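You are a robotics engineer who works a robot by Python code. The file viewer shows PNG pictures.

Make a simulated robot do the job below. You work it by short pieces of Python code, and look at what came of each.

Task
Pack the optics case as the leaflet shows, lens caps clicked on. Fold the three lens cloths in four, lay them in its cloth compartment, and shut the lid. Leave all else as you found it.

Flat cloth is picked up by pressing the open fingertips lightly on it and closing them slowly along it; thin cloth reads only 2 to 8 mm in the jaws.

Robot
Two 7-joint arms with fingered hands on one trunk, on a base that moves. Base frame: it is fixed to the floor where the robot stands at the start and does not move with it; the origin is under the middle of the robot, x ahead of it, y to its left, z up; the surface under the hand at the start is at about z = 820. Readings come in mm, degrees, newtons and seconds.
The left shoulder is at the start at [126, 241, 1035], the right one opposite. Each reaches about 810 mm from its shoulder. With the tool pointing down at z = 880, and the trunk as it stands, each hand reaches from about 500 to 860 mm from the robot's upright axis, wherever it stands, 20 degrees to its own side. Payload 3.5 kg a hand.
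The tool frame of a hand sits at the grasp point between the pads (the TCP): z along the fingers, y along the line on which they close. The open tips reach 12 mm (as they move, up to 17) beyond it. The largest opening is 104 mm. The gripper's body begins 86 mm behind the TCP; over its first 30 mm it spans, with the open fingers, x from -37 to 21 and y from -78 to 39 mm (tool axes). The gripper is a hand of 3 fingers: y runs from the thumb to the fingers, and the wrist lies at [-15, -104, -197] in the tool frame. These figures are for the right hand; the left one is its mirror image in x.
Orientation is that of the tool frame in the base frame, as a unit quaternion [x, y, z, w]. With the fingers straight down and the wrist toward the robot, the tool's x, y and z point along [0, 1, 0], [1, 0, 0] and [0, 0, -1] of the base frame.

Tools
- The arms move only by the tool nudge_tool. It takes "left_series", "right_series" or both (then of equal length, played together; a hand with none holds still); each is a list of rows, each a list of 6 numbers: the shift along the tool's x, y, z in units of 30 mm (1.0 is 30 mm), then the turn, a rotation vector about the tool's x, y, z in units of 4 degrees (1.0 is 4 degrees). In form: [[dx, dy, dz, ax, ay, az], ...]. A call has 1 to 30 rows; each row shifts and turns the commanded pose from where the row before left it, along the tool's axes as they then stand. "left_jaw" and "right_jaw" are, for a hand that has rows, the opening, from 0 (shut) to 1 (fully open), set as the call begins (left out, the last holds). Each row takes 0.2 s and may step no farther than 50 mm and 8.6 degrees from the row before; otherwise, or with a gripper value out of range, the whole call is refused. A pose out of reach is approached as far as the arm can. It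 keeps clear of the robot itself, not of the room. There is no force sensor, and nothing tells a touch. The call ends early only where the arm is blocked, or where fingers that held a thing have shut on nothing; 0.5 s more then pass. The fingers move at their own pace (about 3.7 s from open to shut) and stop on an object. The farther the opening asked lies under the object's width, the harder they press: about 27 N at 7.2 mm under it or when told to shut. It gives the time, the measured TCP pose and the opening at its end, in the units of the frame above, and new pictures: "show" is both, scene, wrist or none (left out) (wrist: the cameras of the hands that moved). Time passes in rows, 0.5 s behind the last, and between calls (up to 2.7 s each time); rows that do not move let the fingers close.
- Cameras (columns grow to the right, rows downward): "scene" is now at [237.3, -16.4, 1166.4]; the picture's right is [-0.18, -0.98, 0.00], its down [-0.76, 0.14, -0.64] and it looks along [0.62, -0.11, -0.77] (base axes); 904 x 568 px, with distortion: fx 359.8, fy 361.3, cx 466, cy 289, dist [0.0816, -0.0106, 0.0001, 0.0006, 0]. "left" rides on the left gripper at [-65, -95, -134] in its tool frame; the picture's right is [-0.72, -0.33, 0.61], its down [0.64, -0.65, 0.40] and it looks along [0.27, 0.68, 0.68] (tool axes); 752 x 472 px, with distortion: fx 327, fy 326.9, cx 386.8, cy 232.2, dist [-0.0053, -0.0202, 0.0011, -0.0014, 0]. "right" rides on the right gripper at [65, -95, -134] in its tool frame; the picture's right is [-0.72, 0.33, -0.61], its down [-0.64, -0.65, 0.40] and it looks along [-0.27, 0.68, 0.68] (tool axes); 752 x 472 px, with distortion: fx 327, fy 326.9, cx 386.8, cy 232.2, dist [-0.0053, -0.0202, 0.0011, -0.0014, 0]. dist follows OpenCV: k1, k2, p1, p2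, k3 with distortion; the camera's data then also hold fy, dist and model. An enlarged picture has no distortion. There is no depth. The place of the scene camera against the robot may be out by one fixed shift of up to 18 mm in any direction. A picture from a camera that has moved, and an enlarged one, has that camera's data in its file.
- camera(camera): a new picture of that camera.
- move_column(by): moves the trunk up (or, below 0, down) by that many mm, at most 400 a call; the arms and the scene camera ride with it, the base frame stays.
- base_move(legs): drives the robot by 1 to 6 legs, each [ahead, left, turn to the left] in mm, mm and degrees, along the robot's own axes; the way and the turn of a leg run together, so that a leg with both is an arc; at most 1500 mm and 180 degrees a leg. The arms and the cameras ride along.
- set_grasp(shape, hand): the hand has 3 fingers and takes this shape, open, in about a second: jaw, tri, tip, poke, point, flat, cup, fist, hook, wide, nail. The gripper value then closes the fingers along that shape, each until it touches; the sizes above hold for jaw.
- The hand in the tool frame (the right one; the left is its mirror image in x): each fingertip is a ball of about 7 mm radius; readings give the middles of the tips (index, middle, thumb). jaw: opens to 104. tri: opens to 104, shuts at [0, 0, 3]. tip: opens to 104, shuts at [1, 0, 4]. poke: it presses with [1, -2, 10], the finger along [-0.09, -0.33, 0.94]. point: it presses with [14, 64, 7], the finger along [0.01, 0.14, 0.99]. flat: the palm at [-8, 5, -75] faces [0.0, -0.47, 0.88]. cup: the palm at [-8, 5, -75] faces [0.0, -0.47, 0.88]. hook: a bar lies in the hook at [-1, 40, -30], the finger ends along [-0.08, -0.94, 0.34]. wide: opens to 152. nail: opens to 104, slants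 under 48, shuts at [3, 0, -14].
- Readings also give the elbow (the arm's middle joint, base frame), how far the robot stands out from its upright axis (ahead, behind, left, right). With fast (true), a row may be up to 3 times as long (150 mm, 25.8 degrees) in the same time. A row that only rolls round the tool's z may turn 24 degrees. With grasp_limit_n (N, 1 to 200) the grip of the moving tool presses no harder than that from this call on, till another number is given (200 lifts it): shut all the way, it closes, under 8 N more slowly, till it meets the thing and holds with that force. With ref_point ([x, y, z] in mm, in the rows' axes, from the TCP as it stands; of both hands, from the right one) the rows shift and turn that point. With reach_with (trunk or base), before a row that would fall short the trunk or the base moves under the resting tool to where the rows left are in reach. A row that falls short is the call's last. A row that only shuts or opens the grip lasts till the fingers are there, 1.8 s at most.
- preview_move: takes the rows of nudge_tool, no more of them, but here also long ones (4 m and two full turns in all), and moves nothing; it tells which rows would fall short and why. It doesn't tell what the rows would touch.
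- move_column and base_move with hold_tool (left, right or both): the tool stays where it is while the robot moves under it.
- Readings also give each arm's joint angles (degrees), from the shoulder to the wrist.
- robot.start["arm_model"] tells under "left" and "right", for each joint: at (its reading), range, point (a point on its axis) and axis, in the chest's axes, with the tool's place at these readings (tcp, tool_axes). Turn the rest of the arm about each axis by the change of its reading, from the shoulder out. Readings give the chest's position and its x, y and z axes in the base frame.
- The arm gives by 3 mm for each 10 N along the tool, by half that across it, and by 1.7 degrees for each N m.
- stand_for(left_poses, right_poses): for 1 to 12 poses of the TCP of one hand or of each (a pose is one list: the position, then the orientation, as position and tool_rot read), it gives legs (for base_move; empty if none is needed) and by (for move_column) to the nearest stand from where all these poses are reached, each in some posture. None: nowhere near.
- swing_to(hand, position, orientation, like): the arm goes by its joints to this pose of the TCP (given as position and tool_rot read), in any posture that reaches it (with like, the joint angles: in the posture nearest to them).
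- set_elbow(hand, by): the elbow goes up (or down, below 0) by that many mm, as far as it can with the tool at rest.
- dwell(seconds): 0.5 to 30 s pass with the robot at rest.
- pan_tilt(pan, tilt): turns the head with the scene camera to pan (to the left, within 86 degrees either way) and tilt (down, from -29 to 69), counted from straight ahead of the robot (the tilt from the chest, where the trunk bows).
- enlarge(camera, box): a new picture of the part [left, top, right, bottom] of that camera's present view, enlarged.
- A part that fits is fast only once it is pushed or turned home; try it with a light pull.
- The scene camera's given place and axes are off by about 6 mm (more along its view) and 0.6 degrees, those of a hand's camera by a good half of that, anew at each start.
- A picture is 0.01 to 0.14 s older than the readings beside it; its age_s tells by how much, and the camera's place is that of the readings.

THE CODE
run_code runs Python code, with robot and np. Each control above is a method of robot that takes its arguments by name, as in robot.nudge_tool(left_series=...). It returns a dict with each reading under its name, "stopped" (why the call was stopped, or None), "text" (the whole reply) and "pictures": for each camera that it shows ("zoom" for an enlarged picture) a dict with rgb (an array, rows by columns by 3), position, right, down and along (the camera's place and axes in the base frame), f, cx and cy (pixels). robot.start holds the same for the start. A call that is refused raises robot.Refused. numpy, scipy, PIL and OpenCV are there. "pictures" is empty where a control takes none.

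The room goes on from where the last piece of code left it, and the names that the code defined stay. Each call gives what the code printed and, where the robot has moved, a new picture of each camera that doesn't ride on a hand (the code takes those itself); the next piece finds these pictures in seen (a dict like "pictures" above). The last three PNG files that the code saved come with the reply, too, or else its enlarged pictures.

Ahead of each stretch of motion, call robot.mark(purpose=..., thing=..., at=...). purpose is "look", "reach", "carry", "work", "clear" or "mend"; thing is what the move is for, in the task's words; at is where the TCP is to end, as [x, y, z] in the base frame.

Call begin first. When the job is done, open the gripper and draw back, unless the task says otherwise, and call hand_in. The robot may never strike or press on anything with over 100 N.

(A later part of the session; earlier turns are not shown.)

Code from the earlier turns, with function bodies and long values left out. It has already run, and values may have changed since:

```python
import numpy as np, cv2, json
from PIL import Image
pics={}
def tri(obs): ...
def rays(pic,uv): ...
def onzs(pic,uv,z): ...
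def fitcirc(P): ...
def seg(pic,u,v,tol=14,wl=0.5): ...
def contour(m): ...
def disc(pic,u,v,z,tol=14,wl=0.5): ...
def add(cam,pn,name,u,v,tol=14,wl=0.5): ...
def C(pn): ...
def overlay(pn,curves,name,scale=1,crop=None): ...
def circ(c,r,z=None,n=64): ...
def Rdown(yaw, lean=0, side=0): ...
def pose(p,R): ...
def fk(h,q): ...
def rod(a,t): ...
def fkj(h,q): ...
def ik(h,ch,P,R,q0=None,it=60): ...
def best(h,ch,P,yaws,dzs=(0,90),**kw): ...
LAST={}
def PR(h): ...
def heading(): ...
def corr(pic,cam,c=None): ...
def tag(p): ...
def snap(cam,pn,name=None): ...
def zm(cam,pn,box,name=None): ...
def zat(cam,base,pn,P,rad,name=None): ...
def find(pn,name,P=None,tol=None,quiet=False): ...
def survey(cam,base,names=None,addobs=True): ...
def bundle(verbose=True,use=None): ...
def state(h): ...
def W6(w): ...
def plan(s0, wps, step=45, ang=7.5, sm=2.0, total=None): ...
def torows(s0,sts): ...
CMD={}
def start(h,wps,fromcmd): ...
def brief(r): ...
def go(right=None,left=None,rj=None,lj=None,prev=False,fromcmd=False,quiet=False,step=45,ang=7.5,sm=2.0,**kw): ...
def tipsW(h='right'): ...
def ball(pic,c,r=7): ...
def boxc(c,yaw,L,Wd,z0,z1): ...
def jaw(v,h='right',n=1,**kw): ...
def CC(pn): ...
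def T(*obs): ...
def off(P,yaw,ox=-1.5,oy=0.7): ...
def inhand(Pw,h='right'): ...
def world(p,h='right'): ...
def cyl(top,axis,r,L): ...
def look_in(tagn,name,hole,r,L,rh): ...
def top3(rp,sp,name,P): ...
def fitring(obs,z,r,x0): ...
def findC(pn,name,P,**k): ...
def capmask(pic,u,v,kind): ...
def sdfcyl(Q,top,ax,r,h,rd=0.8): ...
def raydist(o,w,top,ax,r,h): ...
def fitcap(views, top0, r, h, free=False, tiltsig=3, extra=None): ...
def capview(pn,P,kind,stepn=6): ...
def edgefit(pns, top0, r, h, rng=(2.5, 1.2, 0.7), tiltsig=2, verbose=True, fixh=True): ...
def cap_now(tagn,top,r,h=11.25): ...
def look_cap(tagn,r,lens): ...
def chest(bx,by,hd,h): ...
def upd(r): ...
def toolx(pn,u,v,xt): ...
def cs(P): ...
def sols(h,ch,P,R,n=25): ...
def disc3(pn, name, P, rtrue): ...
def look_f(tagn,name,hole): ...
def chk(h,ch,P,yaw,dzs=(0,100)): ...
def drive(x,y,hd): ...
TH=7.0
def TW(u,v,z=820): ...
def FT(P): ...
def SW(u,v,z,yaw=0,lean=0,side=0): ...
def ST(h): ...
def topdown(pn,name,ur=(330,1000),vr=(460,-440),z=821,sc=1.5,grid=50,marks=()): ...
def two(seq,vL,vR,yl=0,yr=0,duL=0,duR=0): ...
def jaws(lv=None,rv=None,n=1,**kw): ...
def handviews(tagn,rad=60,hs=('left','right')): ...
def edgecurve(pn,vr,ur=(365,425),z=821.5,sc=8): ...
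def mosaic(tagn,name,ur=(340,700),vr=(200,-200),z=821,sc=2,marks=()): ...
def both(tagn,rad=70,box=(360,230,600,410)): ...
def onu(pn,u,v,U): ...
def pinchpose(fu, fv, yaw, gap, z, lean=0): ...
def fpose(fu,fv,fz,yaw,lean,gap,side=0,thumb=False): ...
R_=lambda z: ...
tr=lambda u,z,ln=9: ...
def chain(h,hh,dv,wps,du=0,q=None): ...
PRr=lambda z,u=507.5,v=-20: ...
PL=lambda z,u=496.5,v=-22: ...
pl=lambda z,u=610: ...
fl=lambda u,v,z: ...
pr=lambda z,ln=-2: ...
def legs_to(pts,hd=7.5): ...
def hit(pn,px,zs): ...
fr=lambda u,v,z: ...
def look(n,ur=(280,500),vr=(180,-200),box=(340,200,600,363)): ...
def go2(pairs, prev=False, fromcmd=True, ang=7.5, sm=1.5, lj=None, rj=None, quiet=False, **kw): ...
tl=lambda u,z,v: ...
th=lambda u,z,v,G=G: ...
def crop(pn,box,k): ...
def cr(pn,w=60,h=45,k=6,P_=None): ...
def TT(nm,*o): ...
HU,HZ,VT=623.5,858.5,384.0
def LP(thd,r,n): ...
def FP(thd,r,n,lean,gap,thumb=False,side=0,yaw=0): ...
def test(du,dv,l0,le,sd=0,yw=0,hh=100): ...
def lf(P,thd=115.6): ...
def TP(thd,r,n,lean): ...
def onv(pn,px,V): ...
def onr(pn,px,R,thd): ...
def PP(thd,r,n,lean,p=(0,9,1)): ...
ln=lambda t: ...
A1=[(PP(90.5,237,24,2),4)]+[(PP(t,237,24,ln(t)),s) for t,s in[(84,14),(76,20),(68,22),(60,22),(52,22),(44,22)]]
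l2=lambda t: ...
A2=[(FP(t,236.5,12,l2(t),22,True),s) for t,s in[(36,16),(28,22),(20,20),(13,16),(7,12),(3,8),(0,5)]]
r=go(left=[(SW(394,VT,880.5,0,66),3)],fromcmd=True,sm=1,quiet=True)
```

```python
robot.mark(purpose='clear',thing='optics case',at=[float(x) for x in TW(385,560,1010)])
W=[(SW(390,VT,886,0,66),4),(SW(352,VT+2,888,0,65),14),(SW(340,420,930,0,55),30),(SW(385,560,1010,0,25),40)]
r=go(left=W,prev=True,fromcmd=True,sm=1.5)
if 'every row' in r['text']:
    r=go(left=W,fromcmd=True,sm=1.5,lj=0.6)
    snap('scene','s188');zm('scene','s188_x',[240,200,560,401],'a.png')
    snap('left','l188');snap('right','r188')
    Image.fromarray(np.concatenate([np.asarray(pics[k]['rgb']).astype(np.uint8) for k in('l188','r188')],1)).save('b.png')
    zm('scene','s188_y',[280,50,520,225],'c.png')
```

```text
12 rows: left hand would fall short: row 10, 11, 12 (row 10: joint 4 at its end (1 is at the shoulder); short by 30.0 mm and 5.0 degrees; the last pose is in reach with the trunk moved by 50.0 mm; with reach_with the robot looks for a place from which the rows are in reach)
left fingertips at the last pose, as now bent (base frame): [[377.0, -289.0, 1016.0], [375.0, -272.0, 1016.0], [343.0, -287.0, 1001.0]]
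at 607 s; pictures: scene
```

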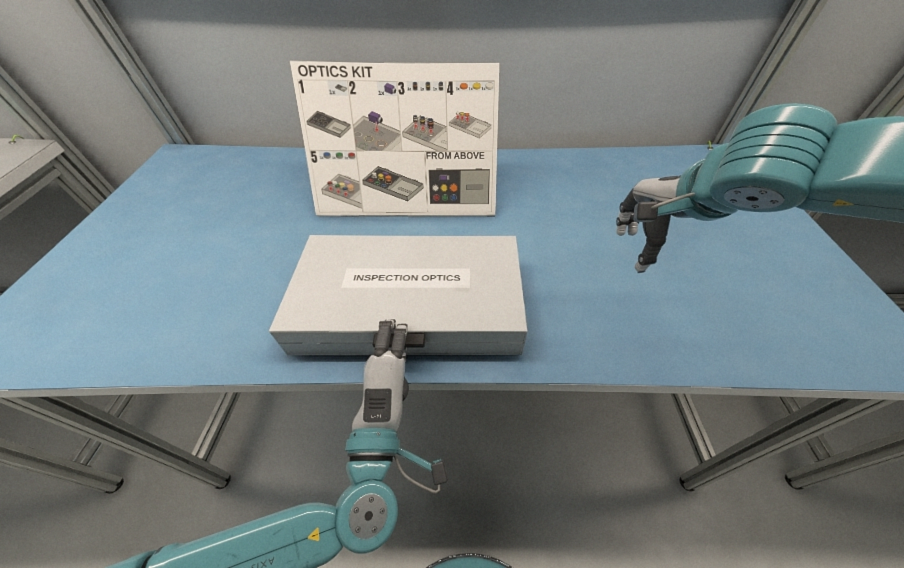

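```python
robot.mark(purpose='clear',thing='optics case',at=[float(x) for x in TW(365,680,950)])
W=[(SW(390,VT,886,0,66),4),(SW(352,VT+2,888,0,65),14),(SW(338,450,900,0,63),30),(SW(365,680,950,0,55),42)]
r=go(left=W,prev=True,fromcmd=True,sm=1.5)
if 'every row' in r['text']:
    r=go(left=W,fromcmd=True,sm=1.5,lj=0.6)
    snap('scene','s188');zm('scene','s188_x',[240,200,560,401],'a.png')
    snap('left','l188');snap('right','r188')
    Image.fromarray(np.concatenate([np.asarray(pics[k]['rgb']).astype(np.uint8) for k in('l188','r188')],1)).save('b.png')
    zm('scene','s188_y',[270,50,530,225],'c.png')
```

```text
14 rows: every row is in reach
left fingertips at the last pose, as now bent (base frame): [[338.0, -173.0, 965.0], [336.0, -156.0, 965.0], [315.0, -169.0, 935.0]]
left [ 322.6 -168.   951.2    7.    54.8    0. ] gap 62.7 q [ 10.  88. -66. 119. -76. -67. 145.]
right [ 532.2 -796.9  986.5    7.    -0.2    0. ] gap 60.6 q [  98.   54. -103.  108. -127.   60. -113.]
t 609.8 stopped None trunk [-334.0, 420.0]
at 610 s; pictures: scene, a.png, b.png, c.png
```

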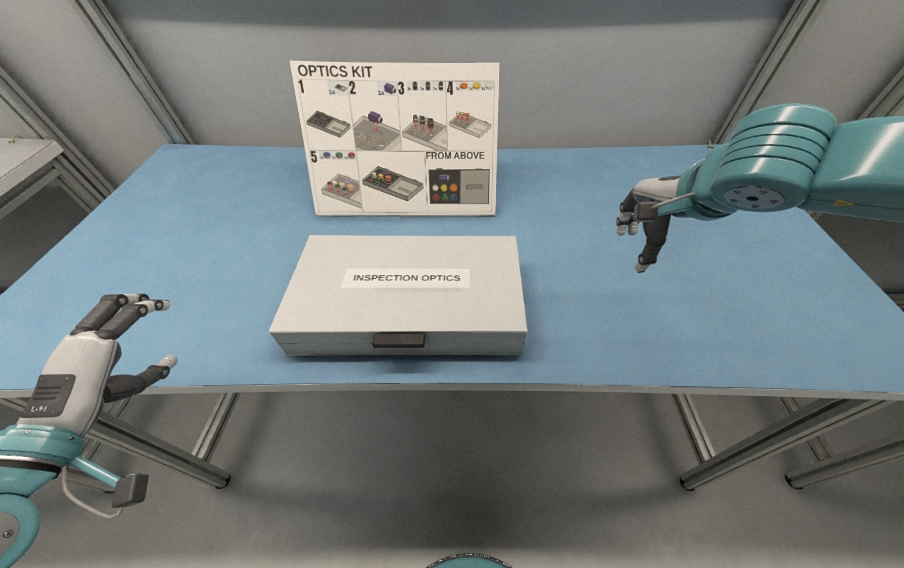

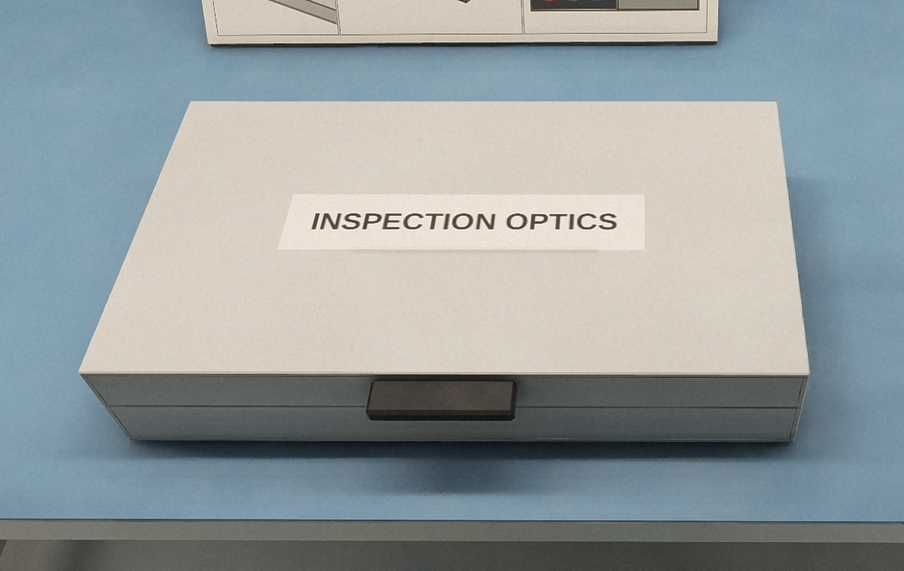

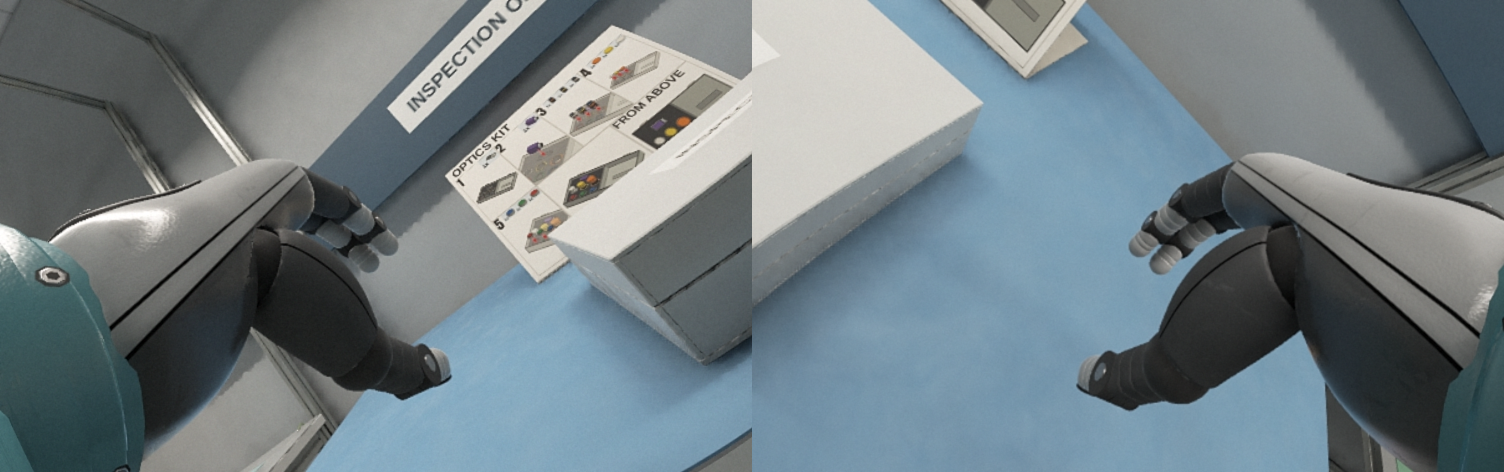

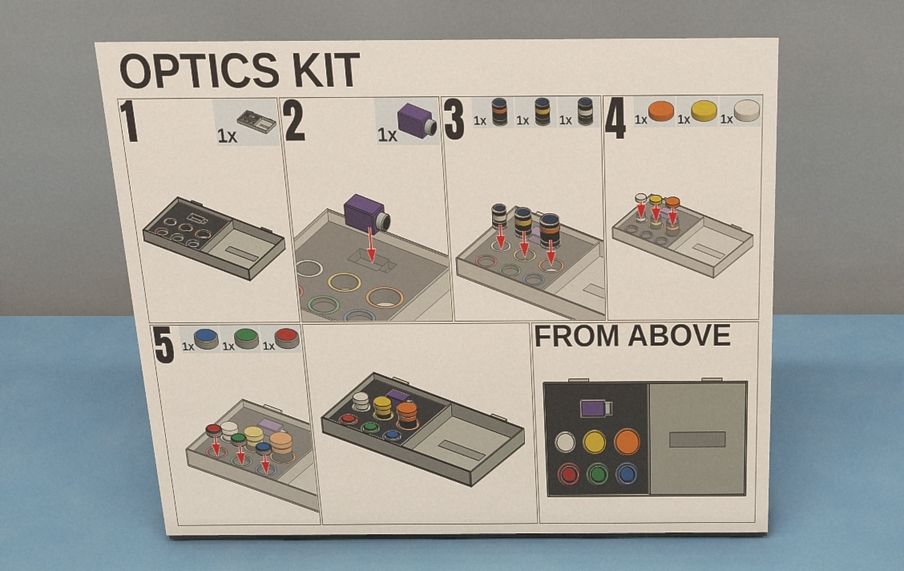

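Request:
hand_in()

```text
Handed in.
```

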